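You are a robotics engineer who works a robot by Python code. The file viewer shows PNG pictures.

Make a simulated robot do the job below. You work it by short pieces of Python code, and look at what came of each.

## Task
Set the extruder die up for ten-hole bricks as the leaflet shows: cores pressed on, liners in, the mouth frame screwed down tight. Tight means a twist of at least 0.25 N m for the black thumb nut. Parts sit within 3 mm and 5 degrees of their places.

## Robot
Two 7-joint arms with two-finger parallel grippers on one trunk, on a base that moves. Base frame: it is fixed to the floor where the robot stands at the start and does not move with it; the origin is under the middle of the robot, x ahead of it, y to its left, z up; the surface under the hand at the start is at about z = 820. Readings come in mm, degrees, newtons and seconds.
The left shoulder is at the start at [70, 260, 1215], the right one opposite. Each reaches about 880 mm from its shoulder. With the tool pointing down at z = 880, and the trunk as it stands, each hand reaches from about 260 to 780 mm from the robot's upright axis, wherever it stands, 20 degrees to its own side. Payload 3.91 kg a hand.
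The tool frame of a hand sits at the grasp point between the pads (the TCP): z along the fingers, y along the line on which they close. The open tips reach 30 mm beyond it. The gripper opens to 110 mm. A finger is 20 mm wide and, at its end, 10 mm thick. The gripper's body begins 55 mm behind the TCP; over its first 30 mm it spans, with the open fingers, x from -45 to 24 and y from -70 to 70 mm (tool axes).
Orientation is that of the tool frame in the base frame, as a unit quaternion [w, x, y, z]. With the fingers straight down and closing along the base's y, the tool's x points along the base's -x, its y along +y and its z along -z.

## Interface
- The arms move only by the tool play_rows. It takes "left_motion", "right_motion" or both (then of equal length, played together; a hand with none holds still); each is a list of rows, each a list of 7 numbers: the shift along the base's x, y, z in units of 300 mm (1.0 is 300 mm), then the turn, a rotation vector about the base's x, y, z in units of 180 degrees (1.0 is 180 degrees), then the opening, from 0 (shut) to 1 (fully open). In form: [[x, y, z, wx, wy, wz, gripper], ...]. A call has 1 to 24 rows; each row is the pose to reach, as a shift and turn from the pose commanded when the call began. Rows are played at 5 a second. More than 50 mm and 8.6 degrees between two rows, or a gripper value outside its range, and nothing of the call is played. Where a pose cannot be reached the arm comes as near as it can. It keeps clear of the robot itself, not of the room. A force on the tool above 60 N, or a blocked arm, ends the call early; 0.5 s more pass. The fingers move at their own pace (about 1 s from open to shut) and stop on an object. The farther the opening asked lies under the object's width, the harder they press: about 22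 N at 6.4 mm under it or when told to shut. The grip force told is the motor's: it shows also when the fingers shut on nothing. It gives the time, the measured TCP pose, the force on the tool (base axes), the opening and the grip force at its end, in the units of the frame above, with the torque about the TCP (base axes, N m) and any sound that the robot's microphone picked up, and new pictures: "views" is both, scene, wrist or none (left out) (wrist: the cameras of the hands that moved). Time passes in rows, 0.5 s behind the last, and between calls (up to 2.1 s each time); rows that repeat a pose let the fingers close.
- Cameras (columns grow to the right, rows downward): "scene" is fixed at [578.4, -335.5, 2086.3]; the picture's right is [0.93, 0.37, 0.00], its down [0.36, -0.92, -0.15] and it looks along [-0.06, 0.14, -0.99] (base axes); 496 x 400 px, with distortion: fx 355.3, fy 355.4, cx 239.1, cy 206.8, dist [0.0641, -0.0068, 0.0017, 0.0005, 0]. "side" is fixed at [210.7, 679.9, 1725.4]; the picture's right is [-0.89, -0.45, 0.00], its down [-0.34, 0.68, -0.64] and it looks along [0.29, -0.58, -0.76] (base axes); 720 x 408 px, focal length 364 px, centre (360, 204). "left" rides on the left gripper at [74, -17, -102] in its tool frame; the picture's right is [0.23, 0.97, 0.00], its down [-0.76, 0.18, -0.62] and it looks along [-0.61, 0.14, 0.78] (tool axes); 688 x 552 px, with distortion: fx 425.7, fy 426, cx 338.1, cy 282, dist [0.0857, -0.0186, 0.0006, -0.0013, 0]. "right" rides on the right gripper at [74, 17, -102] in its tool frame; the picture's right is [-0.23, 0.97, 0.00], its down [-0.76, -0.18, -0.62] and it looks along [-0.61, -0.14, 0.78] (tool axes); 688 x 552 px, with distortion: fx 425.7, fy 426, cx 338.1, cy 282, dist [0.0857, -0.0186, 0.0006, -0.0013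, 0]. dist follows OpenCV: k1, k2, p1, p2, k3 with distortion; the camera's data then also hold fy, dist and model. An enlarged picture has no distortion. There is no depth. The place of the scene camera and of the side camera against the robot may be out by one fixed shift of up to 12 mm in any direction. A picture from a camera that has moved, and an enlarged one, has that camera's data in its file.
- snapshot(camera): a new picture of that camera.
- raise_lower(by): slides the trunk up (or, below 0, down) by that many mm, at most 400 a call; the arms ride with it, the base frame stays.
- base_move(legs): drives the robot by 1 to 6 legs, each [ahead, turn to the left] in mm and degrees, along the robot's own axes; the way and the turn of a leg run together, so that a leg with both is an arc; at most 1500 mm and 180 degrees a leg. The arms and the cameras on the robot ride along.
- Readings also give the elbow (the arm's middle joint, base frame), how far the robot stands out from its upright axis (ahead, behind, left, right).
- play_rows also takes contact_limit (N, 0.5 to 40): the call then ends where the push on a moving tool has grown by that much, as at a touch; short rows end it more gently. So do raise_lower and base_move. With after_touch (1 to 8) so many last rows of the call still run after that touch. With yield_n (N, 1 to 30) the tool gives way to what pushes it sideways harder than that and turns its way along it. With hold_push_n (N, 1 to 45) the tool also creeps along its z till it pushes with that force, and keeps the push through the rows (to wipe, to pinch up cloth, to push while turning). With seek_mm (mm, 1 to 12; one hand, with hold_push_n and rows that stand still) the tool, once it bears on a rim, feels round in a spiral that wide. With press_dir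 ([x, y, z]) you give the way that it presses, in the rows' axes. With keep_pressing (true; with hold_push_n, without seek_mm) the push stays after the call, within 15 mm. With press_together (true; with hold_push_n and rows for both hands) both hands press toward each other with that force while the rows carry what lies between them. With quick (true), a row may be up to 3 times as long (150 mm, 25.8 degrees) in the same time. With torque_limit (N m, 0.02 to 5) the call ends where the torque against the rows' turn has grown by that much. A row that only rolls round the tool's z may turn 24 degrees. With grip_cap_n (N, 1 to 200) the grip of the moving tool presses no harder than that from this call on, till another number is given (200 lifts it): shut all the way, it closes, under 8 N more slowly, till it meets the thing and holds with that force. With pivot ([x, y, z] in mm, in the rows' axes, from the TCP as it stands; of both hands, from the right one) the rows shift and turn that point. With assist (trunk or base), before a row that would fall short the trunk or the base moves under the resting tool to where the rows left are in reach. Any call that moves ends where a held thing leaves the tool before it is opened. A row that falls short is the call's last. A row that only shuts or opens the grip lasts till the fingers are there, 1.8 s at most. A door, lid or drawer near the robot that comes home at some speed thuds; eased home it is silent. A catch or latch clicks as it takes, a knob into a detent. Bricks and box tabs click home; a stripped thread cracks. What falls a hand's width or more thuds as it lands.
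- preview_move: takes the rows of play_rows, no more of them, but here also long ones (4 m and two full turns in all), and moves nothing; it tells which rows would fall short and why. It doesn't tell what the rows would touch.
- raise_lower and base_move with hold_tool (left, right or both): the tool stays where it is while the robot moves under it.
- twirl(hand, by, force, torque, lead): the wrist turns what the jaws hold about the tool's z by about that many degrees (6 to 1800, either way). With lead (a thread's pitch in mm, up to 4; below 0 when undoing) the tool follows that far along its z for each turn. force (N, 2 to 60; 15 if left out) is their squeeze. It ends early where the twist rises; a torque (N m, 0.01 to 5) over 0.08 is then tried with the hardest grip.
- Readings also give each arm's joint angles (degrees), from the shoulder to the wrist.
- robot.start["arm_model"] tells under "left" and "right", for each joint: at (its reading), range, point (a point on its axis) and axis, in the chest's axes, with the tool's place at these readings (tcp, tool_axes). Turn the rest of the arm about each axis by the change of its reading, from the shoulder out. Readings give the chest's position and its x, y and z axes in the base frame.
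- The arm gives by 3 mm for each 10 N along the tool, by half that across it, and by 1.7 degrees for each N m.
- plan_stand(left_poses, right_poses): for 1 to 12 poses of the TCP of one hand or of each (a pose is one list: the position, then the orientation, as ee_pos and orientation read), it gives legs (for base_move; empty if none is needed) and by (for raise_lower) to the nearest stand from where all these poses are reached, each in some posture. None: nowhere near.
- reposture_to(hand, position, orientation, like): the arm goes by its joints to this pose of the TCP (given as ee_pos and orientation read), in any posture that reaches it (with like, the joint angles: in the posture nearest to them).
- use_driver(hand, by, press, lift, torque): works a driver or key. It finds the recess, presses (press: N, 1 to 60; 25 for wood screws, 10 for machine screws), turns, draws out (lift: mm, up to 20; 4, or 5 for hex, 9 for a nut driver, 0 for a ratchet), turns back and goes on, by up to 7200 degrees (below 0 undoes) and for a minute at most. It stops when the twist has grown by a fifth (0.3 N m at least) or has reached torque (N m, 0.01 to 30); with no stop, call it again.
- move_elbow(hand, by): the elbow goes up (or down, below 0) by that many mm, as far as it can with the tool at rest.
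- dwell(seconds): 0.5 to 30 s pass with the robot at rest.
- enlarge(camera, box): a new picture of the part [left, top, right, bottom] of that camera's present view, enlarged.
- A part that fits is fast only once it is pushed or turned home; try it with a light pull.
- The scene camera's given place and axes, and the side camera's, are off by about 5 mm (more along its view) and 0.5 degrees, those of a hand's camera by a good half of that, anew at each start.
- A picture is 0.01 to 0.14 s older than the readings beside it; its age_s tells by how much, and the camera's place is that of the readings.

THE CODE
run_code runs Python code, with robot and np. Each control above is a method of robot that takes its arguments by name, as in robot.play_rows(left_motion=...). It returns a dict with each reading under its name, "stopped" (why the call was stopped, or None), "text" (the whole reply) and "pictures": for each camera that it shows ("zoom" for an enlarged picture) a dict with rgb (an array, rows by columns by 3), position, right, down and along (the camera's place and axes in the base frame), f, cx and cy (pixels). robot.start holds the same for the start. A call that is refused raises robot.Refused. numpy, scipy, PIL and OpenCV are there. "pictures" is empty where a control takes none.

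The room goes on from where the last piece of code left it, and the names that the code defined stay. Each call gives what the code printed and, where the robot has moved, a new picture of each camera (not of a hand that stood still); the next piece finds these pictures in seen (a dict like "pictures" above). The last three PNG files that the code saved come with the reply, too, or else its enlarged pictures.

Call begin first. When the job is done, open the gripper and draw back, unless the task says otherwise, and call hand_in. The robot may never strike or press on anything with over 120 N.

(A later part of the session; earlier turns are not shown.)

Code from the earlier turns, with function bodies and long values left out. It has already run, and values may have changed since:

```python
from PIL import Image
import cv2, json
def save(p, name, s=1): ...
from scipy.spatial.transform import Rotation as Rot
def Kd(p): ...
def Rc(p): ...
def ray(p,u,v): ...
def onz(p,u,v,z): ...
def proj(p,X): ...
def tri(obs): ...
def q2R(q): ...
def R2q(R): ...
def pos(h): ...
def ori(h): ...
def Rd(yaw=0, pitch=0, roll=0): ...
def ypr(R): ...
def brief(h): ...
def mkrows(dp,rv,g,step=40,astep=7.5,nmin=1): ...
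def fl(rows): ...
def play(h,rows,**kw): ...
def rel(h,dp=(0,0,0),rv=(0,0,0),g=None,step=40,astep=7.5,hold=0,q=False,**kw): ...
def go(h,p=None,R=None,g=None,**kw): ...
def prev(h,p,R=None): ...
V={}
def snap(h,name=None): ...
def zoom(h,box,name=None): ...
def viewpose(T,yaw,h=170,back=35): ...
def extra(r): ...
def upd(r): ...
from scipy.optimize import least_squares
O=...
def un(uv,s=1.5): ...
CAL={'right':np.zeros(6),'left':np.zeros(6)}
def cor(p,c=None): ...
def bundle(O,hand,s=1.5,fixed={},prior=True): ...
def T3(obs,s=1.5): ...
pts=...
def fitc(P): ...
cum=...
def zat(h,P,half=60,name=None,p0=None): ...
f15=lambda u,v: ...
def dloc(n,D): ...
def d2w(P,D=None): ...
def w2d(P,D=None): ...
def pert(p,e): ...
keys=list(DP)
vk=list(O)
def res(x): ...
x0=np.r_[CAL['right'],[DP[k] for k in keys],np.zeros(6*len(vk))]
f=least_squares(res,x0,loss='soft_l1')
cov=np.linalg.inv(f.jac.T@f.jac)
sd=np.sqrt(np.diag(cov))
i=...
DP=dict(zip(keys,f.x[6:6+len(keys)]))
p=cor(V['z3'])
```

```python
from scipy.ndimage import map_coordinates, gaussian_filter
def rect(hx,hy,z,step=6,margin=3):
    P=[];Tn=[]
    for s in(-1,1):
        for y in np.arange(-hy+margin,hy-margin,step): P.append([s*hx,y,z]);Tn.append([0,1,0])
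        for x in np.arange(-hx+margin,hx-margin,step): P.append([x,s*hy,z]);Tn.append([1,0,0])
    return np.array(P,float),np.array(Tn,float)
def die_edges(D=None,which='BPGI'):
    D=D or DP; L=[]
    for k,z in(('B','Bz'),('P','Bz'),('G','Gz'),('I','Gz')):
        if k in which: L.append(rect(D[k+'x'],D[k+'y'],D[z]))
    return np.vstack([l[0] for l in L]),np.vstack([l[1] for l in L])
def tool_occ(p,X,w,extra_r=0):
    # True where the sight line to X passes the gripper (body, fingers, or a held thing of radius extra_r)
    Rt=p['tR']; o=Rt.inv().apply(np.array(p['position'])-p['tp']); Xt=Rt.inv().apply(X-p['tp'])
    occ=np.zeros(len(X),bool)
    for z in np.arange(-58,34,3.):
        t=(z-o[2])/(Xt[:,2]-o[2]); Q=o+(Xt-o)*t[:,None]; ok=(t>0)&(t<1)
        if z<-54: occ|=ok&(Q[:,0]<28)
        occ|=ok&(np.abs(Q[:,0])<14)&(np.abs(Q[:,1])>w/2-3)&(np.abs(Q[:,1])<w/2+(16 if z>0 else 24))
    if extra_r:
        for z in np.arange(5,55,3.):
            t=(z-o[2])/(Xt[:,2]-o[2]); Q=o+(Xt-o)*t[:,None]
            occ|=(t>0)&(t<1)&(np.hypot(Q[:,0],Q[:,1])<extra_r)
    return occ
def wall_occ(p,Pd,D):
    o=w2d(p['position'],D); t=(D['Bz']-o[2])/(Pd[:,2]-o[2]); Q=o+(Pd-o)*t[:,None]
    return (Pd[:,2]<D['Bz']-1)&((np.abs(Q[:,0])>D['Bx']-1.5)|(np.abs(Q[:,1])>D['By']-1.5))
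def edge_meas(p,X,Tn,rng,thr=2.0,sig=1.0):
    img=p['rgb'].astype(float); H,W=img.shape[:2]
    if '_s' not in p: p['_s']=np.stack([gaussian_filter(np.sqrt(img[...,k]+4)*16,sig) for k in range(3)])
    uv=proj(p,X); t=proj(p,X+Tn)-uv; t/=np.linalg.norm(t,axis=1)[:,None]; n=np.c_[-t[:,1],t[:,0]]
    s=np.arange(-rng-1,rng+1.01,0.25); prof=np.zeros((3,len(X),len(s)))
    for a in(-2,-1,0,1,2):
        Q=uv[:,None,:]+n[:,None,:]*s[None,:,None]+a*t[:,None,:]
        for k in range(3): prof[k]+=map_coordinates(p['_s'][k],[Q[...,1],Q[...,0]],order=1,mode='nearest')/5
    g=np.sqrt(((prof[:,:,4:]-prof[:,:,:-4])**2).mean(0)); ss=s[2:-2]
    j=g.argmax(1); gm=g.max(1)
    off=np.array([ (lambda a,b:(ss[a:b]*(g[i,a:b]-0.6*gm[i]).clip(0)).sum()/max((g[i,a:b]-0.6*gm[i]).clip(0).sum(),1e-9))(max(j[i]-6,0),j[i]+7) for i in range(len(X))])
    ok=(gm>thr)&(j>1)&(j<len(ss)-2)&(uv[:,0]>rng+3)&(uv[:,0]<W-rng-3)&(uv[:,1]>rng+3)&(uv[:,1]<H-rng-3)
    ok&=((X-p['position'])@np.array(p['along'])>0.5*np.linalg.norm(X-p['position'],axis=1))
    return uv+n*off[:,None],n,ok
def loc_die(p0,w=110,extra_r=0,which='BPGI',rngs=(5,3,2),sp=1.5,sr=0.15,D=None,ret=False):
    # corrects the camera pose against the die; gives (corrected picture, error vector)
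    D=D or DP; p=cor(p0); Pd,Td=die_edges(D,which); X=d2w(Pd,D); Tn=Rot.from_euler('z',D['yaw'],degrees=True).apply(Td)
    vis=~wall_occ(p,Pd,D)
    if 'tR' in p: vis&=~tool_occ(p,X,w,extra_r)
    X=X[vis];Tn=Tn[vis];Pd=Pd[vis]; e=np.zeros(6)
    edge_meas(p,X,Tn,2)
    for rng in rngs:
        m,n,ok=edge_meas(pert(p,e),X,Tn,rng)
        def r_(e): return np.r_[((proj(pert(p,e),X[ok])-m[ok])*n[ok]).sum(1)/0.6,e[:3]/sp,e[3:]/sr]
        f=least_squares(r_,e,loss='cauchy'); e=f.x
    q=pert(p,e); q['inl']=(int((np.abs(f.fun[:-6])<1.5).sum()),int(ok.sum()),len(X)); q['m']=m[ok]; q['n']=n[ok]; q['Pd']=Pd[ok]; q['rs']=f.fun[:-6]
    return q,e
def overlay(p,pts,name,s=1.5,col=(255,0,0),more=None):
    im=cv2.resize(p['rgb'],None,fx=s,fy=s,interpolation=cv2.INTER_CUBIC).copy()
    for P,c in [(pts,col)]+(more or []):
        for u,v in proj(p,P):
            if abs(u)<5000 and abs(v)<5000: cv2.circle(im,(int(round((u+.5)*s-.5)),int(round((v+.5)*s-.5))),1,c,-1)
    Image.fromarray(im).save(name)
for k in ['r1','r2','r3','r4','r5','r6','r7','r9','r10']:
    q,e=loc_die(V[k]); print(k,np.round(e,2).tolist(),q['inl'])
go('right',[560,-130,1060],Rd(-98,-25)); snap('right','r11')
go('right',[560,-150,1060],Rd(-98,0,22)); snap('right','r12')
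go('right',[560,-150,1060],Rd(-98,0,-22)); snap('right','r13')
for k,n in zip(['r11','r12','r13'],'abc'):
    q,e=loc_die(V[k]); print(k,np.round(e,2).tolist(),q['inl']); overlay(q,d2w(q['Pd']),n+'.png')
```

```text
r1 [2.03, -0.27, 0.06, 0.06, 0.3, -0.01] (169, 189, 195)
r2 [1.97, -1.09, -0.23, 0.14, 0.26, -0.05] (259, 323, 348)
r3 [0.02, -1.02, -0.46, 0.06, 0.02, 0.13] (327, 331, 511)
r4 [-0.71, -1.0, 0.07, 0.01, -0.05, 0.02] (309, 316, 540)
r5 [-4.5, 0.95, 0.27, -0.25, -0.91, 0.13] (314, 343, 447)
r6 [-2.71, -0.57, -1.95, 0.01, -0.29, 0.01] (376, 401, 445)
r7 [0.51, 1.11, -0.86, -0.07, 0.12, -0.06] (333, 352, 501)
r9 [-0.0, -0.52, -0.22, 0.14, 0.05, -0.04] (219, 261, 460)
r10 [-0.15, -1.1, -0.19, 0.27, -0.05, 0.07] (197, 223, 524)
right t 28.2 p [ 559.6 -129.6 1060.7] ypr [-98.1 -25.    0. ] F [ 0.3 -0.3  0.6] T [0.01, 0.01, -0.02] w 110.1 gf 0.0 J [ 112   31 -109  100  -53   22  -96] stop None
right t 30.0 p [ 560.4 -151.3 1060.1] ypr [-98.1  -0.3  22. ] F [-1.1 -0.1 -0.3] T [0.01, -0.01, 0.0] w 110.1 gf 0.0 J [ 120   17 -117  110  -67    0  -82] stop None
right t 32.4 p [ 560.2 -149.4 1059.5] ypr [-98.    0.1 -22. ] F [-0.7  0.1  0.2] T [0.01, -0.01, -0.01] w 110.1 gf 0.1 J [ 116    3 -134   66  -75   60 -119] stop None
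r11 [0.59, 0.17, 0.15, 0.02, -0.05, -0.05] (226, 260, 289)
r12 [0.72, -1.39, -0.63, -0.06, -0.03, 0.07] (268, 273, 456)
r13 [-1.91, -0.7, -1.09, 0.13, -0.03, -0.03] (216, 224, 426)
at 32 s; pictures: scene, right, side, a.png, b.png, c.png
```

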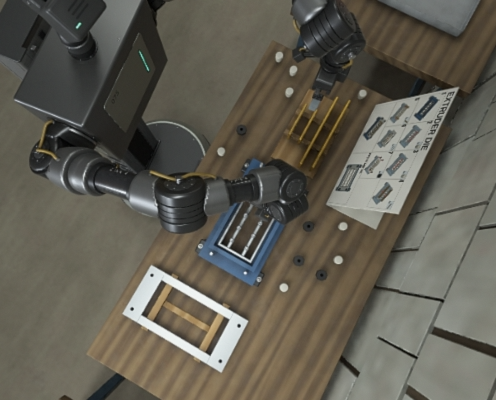

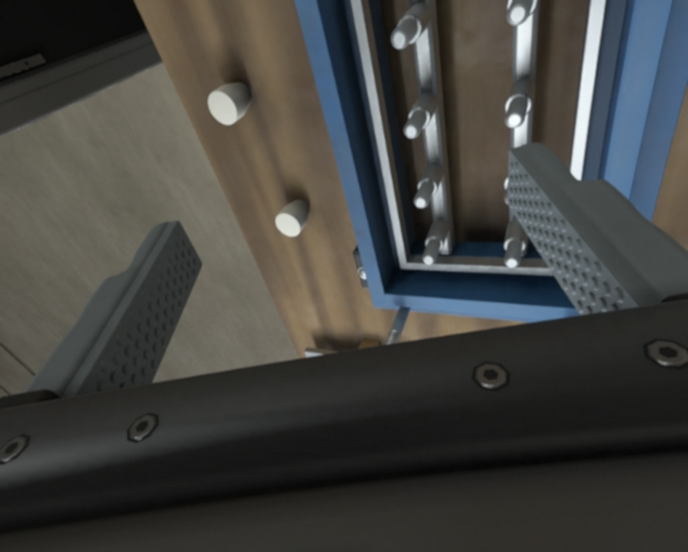

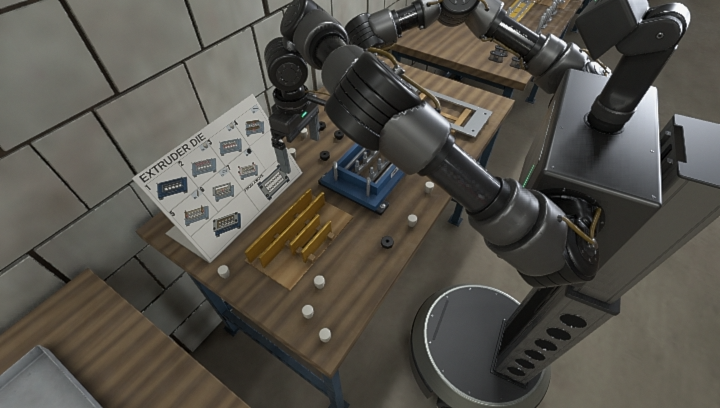

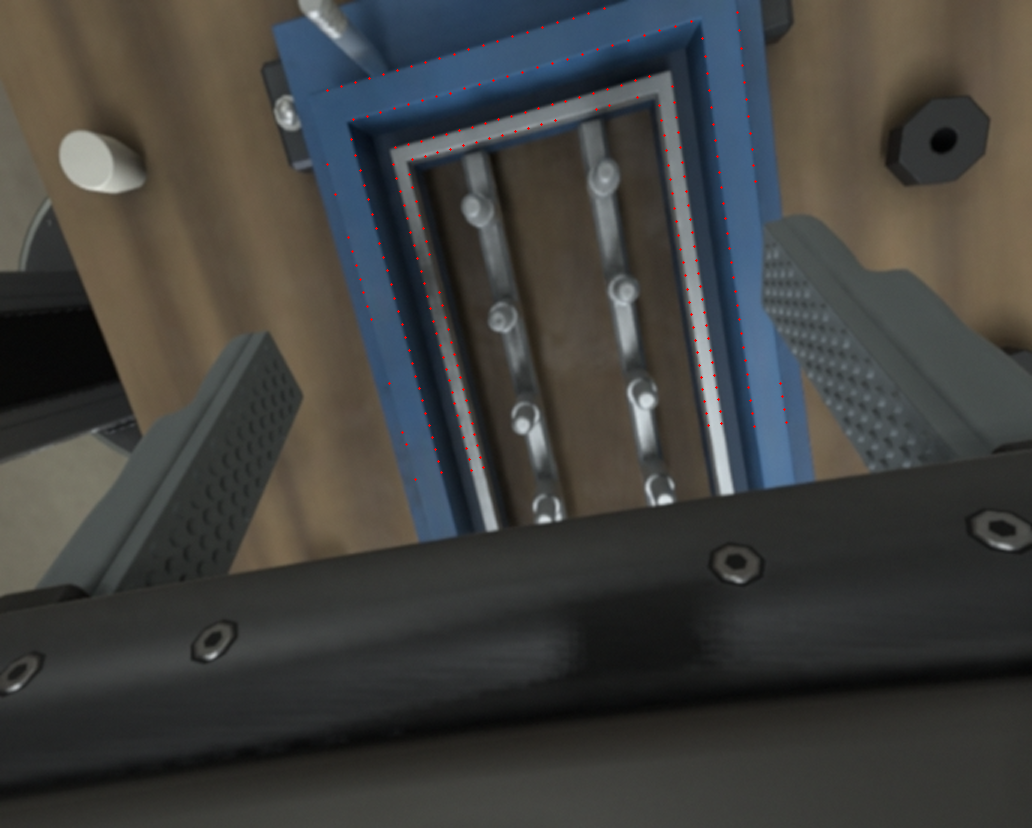

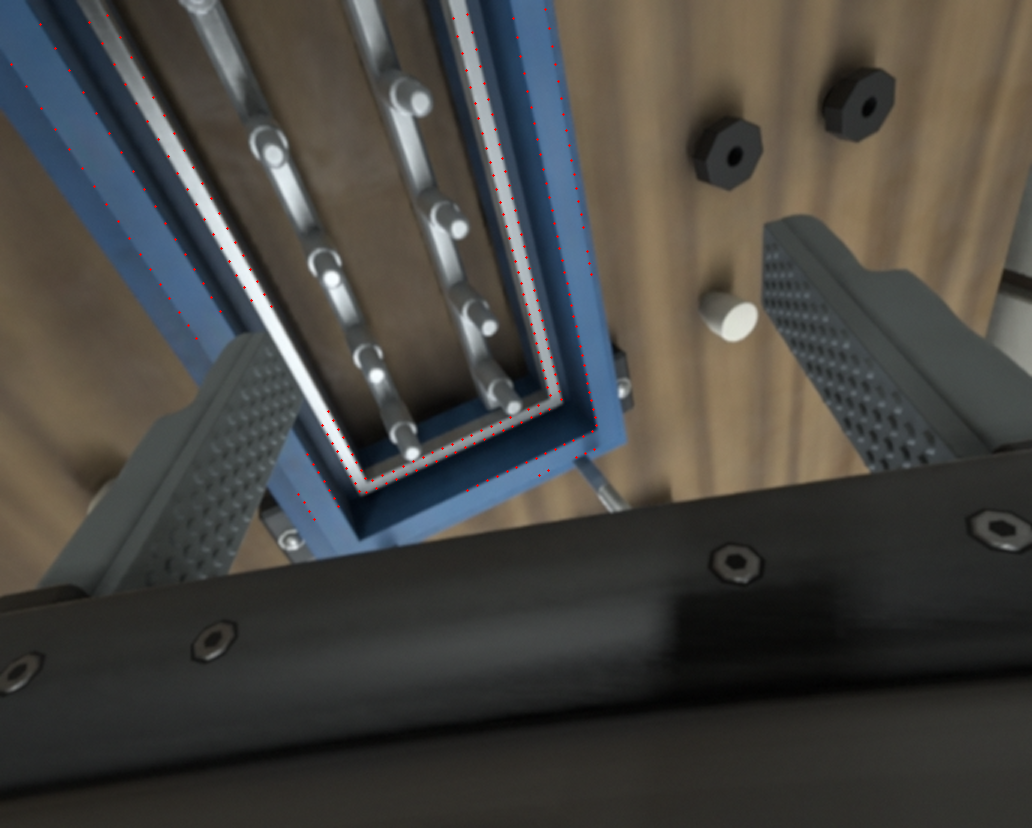

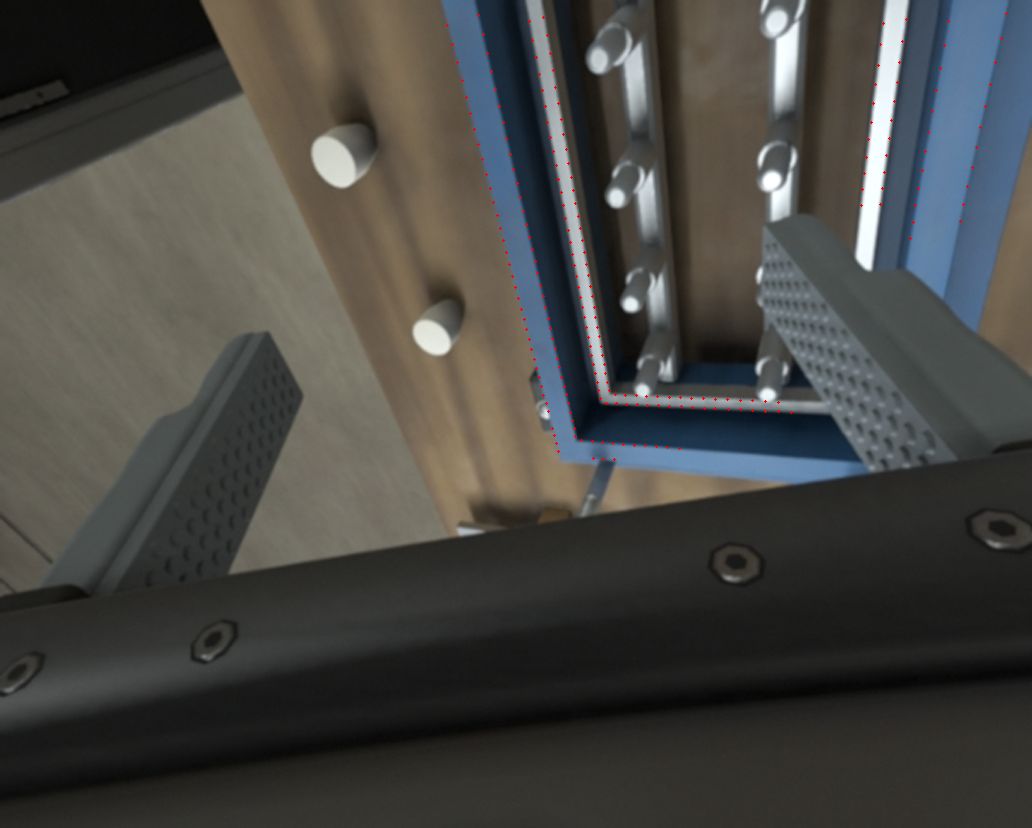

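```python
O['r11']=dict(N4=(472,208),N3=(500,320),N2=(522,424),F4=(606,173),F3=(626,290),F2=(647,399),F1=(665,500))
O['r12']=dict(N3=(273,154),N2=(331,277),N1=(376,375),N0=(412,453),F3=(420,103),F2=(459,228),F1=(489,327),F0=(514,407))
O['r13']=dict(N3=(597,62),N2=(617,198),N1=(631,304),N0=(643,389),F3=(775,22),F2=(770,180),F0=(767,395))
def edge_ids(Pd,D):
    # which ring and side each sample lies on
    out=[]
    for P in Pd:
        for k,z in(('B','Bz'),('P','Bz'),('G','Gz'),('I','Gz')):
            if abs(P[2]-D[z])<1e-6:
                if abs(abs(P[0])-D[k+'x'])<1e-6: out.append((0,k+'x',z));break
                if abs(abs(P[1])-D[k+'y'])<1e-6: out.append((1,k+'y',z));break
    return out
def globalfit(O,views,hand,freeD,sp=0.7,sr=0.1):
    ED={}
    for k in views:
        q,e=loc_die(V[k],w=V[k].get('w',110)); g=np.abs(q['rs'])<2.5
        ids=edge_ids(q['Pd'][g],DP)
        ED[k]=(q['Pd'][g],q['m'][g],q['n'][g],np.array([i[0] for i in ids]),[i[1] for i in ids],[i[2] for i in ids])
    keys=list(freeD); vk=list(dict.fromkeys(list(views)+list(O)))
    def res(x):
        c=x[:6]; D=dict(DP); D.update(zip(keys,x[6:6+len(keys)])); E=x[6+len(keys):].reshape(-1,6); out=[]
        for k,e in zip(vk,E):
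            p=pert(cor(V[k],c),e)
            if k in O:
                v=O[k]; sig=0.6 if k[0]!='z' else 0.8
                out.append(((proj(p,d2w([dloc(n,D) for n in v],D))-np.array([un(v[n]) for n in v]))/sig).ravel())
            if k in ED:
                Pd,m,n,ax,kk,zz=ED[k]; P=Pd.copy(); ii=np.arange(len(P))
                P[ii,ax]=np.sign(P[ii,ax])*np.array([D[a] for a in kk]); P[:,2]=[D[a] for a in zz]
                out.append(((proj(p,d2w(P,D))-m)*n).sum(1)/1.5)
        out+= [(E[:,:3]/sp).ravel(),(E[:,3:]/sr).ravel(),c[:3]/2.5,c[3:]/0.35]
        return np.concatenate(out)
    x0=np.r_[CAL[hand],[DP[k] for k in keys],np.zeros(6*len(vk))]
    f=least_squares(res,x0,loss='soft_l1',max_nfev=25)
    sd=np.sqrt(np.diag(np.linalg.inv(f.jac.T@f.jac)))
    print('cal',np.round(f.x[:6],2).tolist(),np.round(sd[:6],2).tolist())
    print({k:(round(float(f.x[6+i]),2),round(float(sd[6+i]),2)) for i,k in enumerate(keys)})
    print(np.round(f.x[6+len(keys):].reshape(-1,6),2).tolist())
    CAL[hand]=f.x[:6].copy(); DP.update(zip(keys,map(float,f.x[6:6+len(keys)])))
globalfit(O,['r1','r2','r3','r4','r5','r6','r7','r9','r10','r11','r12','r13'],'right',list(DP))
p=cor(V['r1'])
for uv,y in [((178.5,221.5),-55),((202,264),-55),((510,151),55),((509,203),55)]:
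    o,w=ray(p,*uv); o=p['tR'].inv().apply(o-p['tp']); w=p['tR'].inv().apply(w); print(o+w*(y-o[1])/w[1], o+w*(30-o[2])/w[2])
```

```text
cal [-0.04, -0.88, 1.05, 0.01, -0.15, 0.19] [0.62, 0.51, 1.3, 0.05, 0.06, 0.18]
{'x0': (562.0, 0.33), 'y0': (-174.99, 0.34), 'yaw': (-7.43, 0.18), 'pitch': (48.24, 0.23), 'row': (28.14, 0.14), 'zp': (901.44, 1.62), 'zs': (880.33, 1.74), 'Gx': (63.98, 0.31), 'Gy': (132.56, 0.64), 'Gz': (869.84, 1.73), 'Ix': (57.33, 0.28), 'Iy': (125.5, 0.61), 'Bx': (73.03, 0.35), 'By': (141.33, 0.68), 'Bz': (893.8, 1.65), 'Px': (86.48, 0.42), 'Py': (154.86, 0.75), 'Sx': (62.44, 0.35), 'Sy': (169.46, 0.84), 'Sz': (935.48, 1.56), 'Lz': (857.75, 1.91), 'Qx': (104.98, 0.54), 'Qy': (194.72, 1.06), 'Qz': (859.02, 1.86)}
[[-0.63, 0.15, 0.23, 0.03, 0.02, 0.03], [0.02, -0.2, -0.17, -0.0, 0.03, -0.03], [0.05, 0.21, 0.37, -0.06, 0.02, 0.13], [-0.31, -0.25, 0.76, -0.04, 0.03, -0.03], [-0.02, 0.3, -0.66, -0.06, -0.07, 0.03], [-0.88, 0.24, -1.58, 0.05, -0.03, 0.07], [0.48, 0.59, 0.13, 0.07, 0.01, -0.04], [-0.02, -0.35, 0.42, -0.0, 0.02, 0.0], [0.35, 0.0, -0.61, -0.01, 0.02, 0.04], [0.16, -0.19, 0.72, -0.02, -0.03, -0.04], [-0.16, -0.73, -0.08, -0.04, 0.02, 0.0], [-0.59, 0.04, -0.62, 0.07, 0.03, -0.08], [0.63, -0.09, 0.9, -0.07, 0.09, -0.03], [0.38, -0.06, -0.32, 0.03, -0.03, -0.08], [0.21, 0.25, -0.02, 0.09, 0.03, -0.03]]
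[ 10.4 -55.   29.3] [ 10.1 -55.4  30. ]
[ -8.4 -55.   29.3] [ -8.8 -55.4  30. ]
[12.2 55.  24.5] [ 9.5 56.7 30. ]
[-5.3 55.  24.1] [-9.  56.8 30. ]
at 32 s; pictures: none, as the robot has not moved
```

```python
s=48/DP['pitch']
for k in ['pitch','row','Gx','Gy','Ix','Iy','Bx','By','Px','Py','Sx','Sy','Qx','Qy']: DP[k]*=s
for k in ['zp','zs','Gz','Bz','Sz','Lz','Qz']: DP[k]=1150-(1150-DP[k])*s
print({k:round(v,1) for k,v in DP.items()})
go('right',[520,-300,1120],Rd(-98))
go('right',[470,-470,1130],Rd(-98)); snap('right','f1')
go('right',[560,-570,1130],Rd(-188)); snap('right','f2')
go('right',[470,-640,1130],Rd(-270)); snap('right','f3')
for k,n in zip(['f1','f2','f3'],'abc'): save(V[k],n+'.png',1.5)
```

```text
{'x0': 562.0, 'y0': -175.0, 'yaw': -7.4, 'pitch': 48.0, 'row': 28.0, 'zp': 902.7, 'zs': 881.6, 'Gx': 63.7, 'Gy': 131.9, 'Gz': 871.2, 'Ix': 57.1, 'Iy': 124.9, 'Bx': 72.7, 'By': 140.6, 'Bz': 895.1, 'Px': 86.1, 'Py': 154.1, 'Sx': 62.1, 'Sy': 168.6, 'Sz': 936.5, 'Lz': 859.2, 'Qx': 104.5, 'Qy': 193.8, 'Qz': 860.4}
right t 33.9 p [ 517.9 -299.3 1119. ] ypr [-97.9  -0.1   0.1] F [-0.8 -0.3 -0.3] T [0.01, -0.04, -0.04] w 110.1 gf 0.0 J [ 133   33 -127  103  -71   31 -109] stop None
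right t 35.6 p [ 472.  -472.7 1129.2] ypr [-97.9   0.1  -0.1] F [ 0.6  0.  -0.1] T [0.01, 0.0, 0.02] w 110.1 gf 0.1 J [ 144   52 -140  100  -81   29 -135] stop None
right t 38.6 p [ 559.3 -567.7 1131.5] ypr [171.9  -0.2  -0. ] F [-0.1 -0.1 -0.1] T [0.01, -0.01, 0.01] w 110.1 gf 0.2 J [ 128   40 -144   54  -85   38  -80] stop None
   ! right hand out of reach, approached as far as the arm can: row 4 (row 4: joint 3, 5 at its end (1 is at the shoulder); short by 6.0 mm and 4.0 degrees)
right t 39.9 p [ 530.1 -589.5 1128.1] ypr [145.7  -0.5  -0.3] F [ 0.3 -0.3 -0.3] T [0.02, -0.02, 0.02] w 110.1 gf 0.0 J [ 132   46 -145   61  -85   34  -53] stop None
at 40 s; pictures: scene, right, side, a.png, b.png, c.png
```

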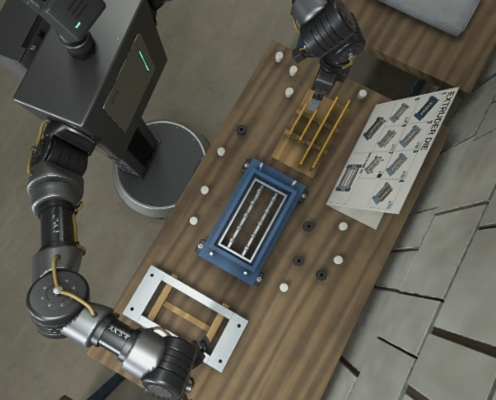

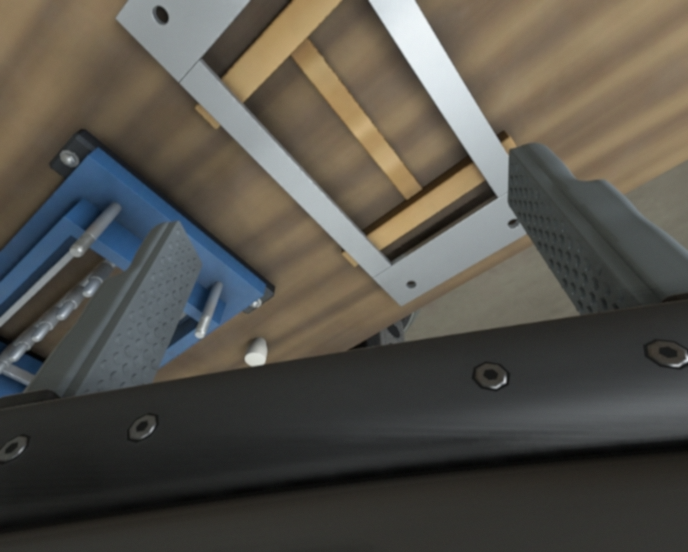

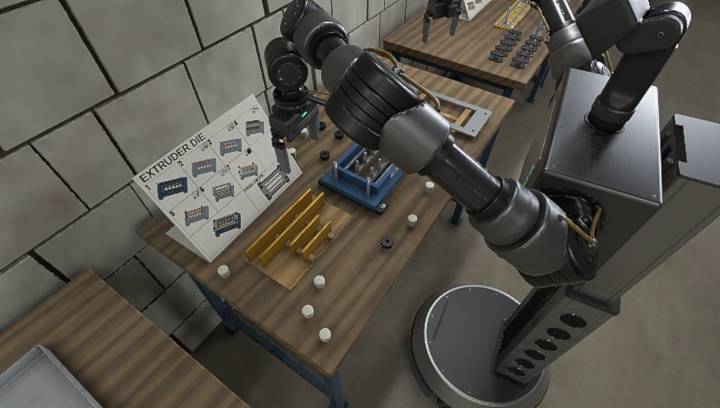

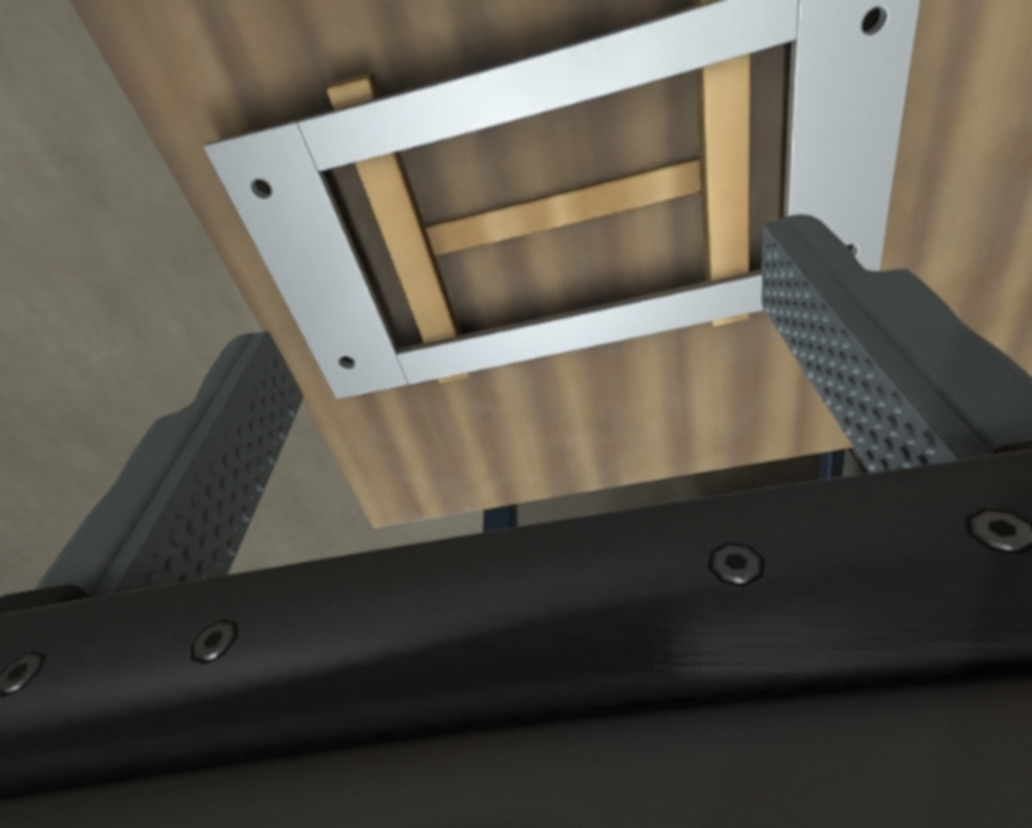

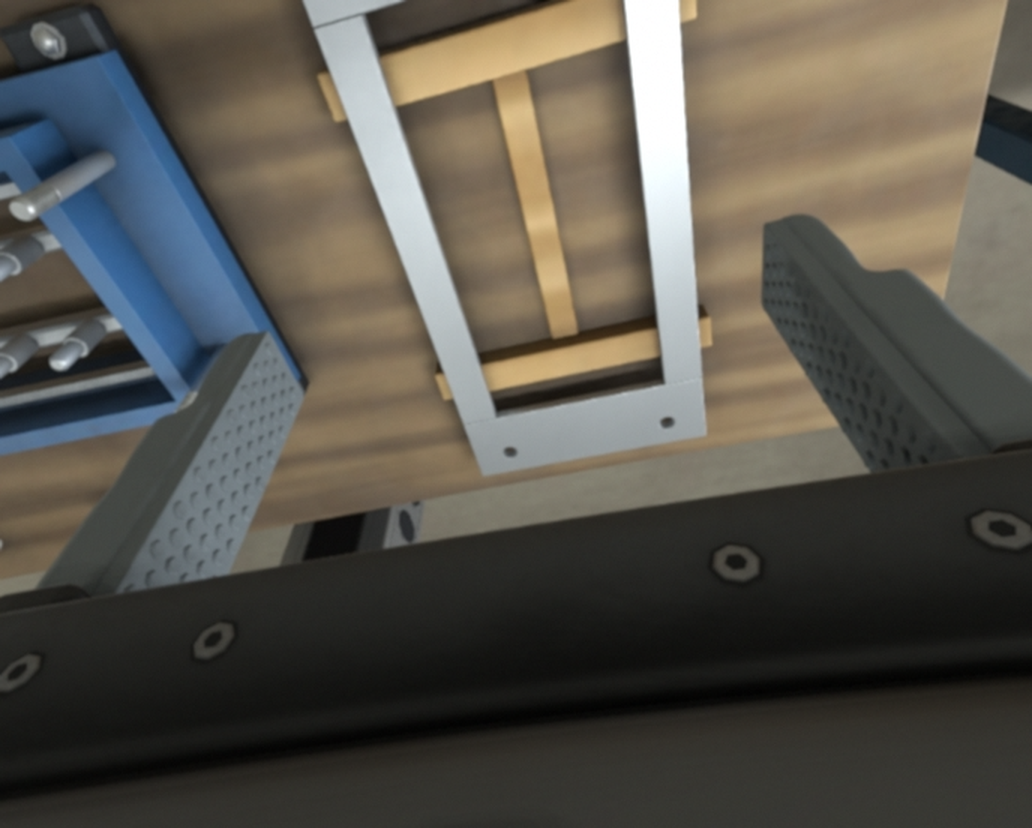

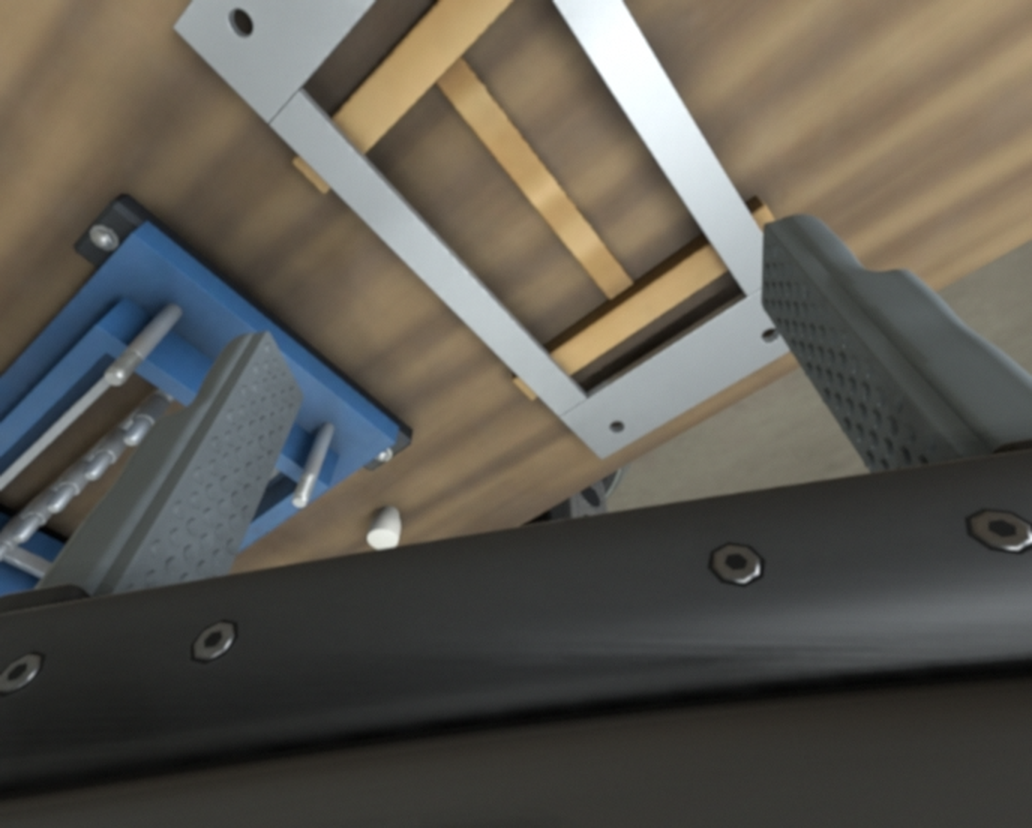

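```python
FR={}
FR['onl']=T3(dict(f1=(205,146),f2=(483,475),f3=(603,459)))
FR['hnl']=T3(dict(f1=(261,188),f2=(510,451),f3=(617,426)))
FR['inl']=T3(dict(f1=(319,172),f2=(496,416),f3=(587,398)))
FR['onr']=T3(dict(f1=(337,398),f2=(707,435)))
FR['hnr']=T3(dict(f1=(347,361),f2=(667,422),f3=(769,335)))
FR['inr']=T3(dict(f1=(397,353),f2=(665,384),f3=(746,297)))
FR['hfl']=T3(dict(f1=(874,20),f3=(241,22)))
FR['ifl']=T3(dict(f1=(796,40),f2=(364,14),f3=(302,89)))
for a,b in [('hnl','hnr'),('hnl','hfl'),('inl','inr'),('inl','ifl'),('onl','onr')]: print(a,b,np.linalg.norm(FR[a]-FR[b]))
save(zat('right',FR['hfl'],70,'zf1'),'c.png',1.2)
go('right',[420,-480,1060],Rd(-170))
go('left',[540,200,1080],Rd(0)); snap('left','l1')
go('left',[600,130,1080],Rd(70)); snap('left','l2')
save(V['l1'],'a.png',1.5); save(V['l2'],'b.png',1.5)
```

```text
[ 297.2 -443.   843.8] [1.1 0.7 1.4]
[ 312.7 -472.9  842.8] [0.3 0.5 0.5]
[ 350.4 -476.3  844.2] [0.2 0.8 0.6]
[ 273.5 -622.6  844.1] [0.6 0.6]
[ 297.  -596.7  843.4] [0.5 0.5 0.1]
[ 333.7 -603.1  844.4] [0.7 0.5 0.2]
[ 649.1 -517.2  843.7] [0.1 0.1]
[ 612.8 -511.1  843. ] [0.5 0.7 1.1]
hnl hnr 124.80491880160992
hnl hfl 339.2864230395934
inl inr 127.89254357061671
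inl ifl 264.67782516877554
onl onr 181.15037198753808
right t 41.8 p [ 420.9 -479.2 1060. ] ypr [-169.9    0.1   -0. ] F [0.2 0.2 0. ] T [0.02, -0.02, 0.0] w 110.1 gf 0.1 J [ 143   62 -141  114  -79   19  -57] stop None
left t 43.1 p [ 539.9  199.7 1080.7] ypr [0.  0.2 0. ] F [ 0.2 -0.1 -0.3] T [-0.02, 0.0, 0.03] w 110.1 gf 0.1 J [ 123   23 -120   99  -69   27  163] stop None
   ! left hand out of reach, approached as far as the arm can: row 3 (row 3: joint 5, 7 at its end (1 is at the shoulder); short by 8.0 mm and 6.0 degrees)
left t 44.3 p [ 552.4  186.3 1081.1] ypr [14.9 -0.2 -0.1] F [ 0.1  0.  -0.4] T [-0.01, -0.01, 0.0] w 110.1 gf 0.0 J [ 114   22 -105   92  -84   22  173] stop None
at 44 s; pictures: scene, right, left, side, c.png, a.png, b.png
```

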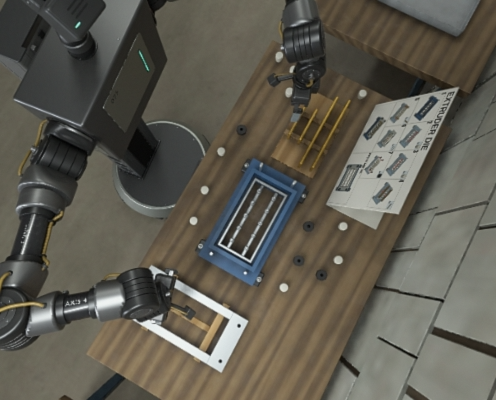

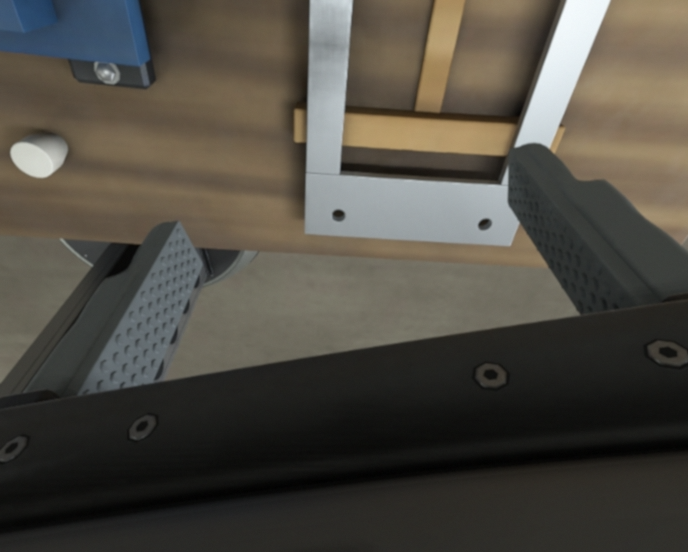

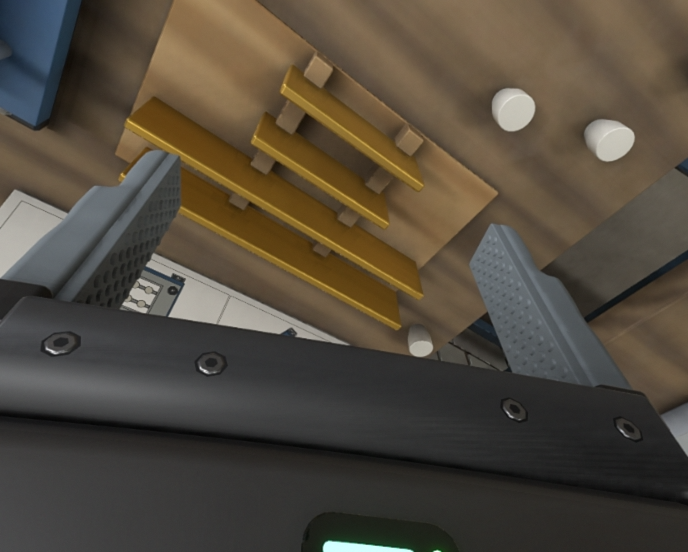

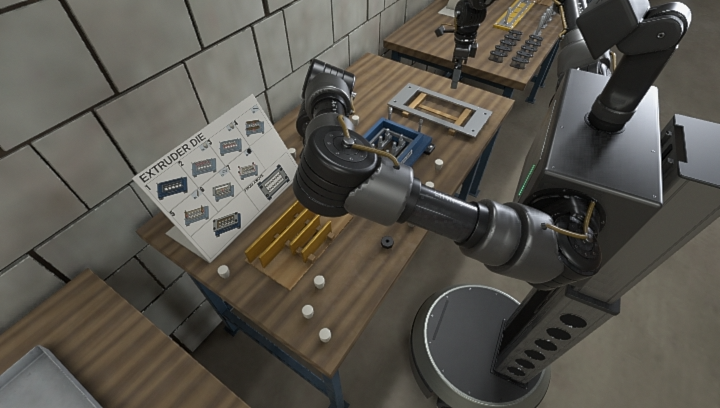

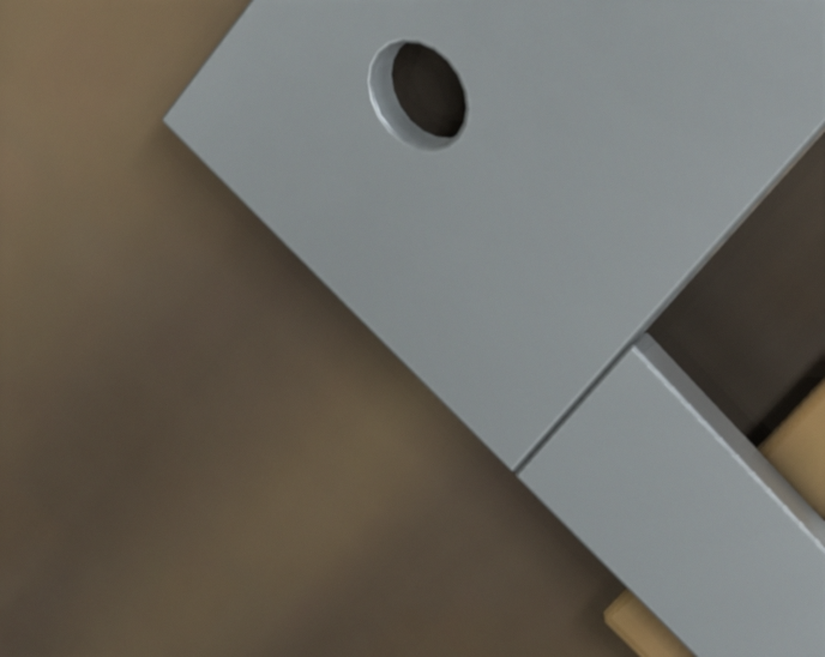

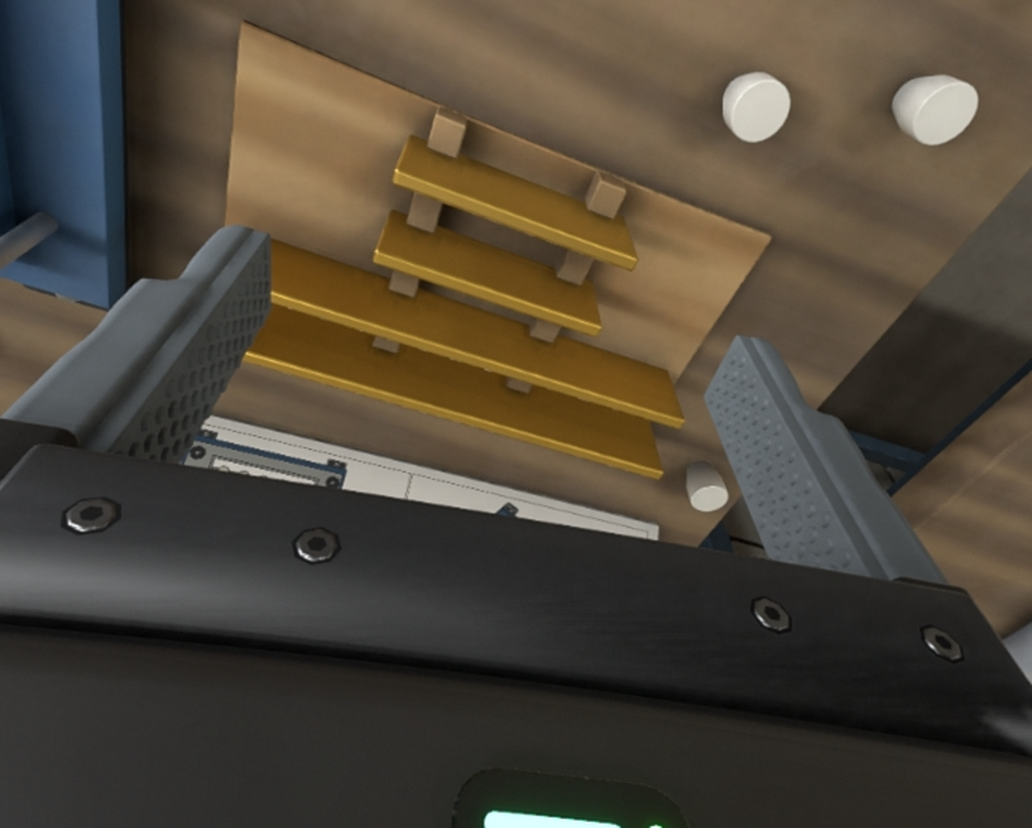

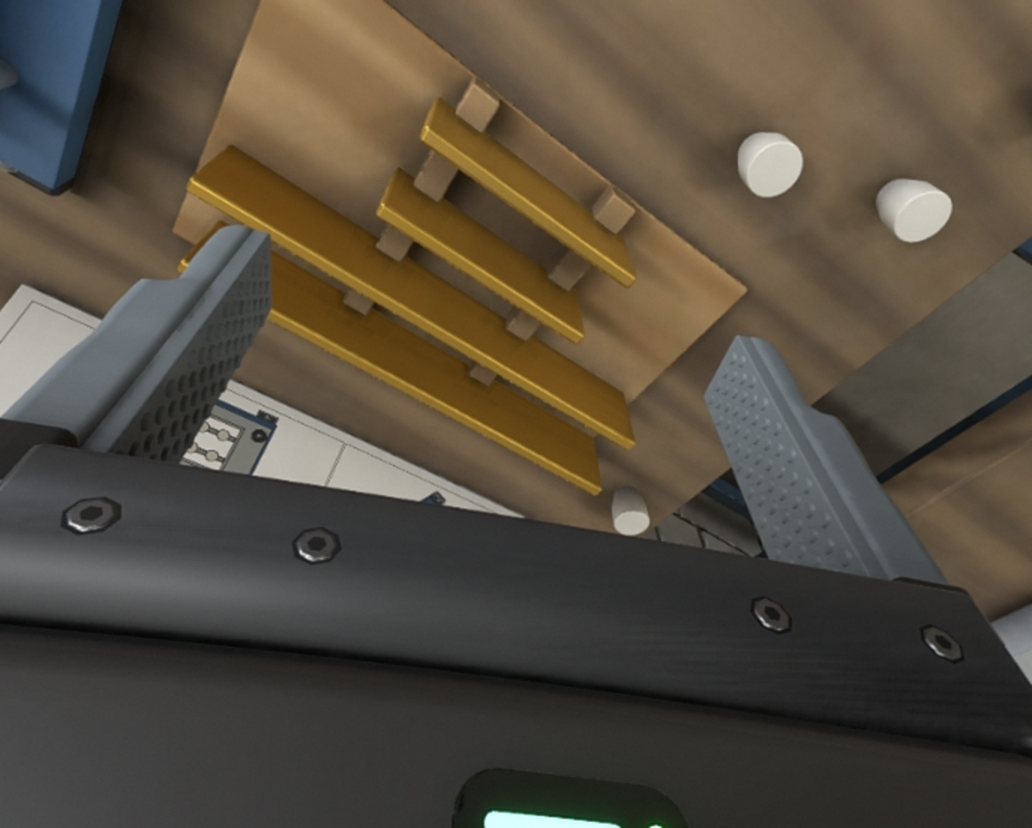

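```python
go('left',[590,270,1060],Rd(-98)); snap('left','l3')
go('left',[630,170,1060],Rd(-188)); snap('left','l4')
go('left',[590,100,1060],Rd(-278)); snap('left','l5')
for k,n in zip(['l3','l4','l5'],'abc'): save(V[k],n+'.png',1.5)
```

```text
left t 47.8 p [ 590.1  270.3 1060. ] ypr [-98.2   0.2  -0.2] F [-0.2 -0.1  0.1] T [0.01, 0.0, 0.02] w 110.1 gf 0.0 J [ 122   24 -130   86  -66   30   50] stop None
left t 50.7 p [ 630.   170.6 1060.8] ypr [171.9   0.1   0. ] F [-0.2 -0.2  0.3] T [0.0, 0.0, 0.01] w 110.1 gf 0.0 J [ 117    8 -129   71  -66   37  -38] stop None
left t 53.6 p [ 590.4   98.1 1059.4] ypr [81.9 -0.2 -0.1] F [0.8 0.1 0.2] T [-0.01, 0.02, -0.03] w 110.1 gf 0.1 J [ 121    3 -130   81  -56   37 -110] stop None
at 54 s; pictures: scene, left, side, a.png, b.png, c.png
```

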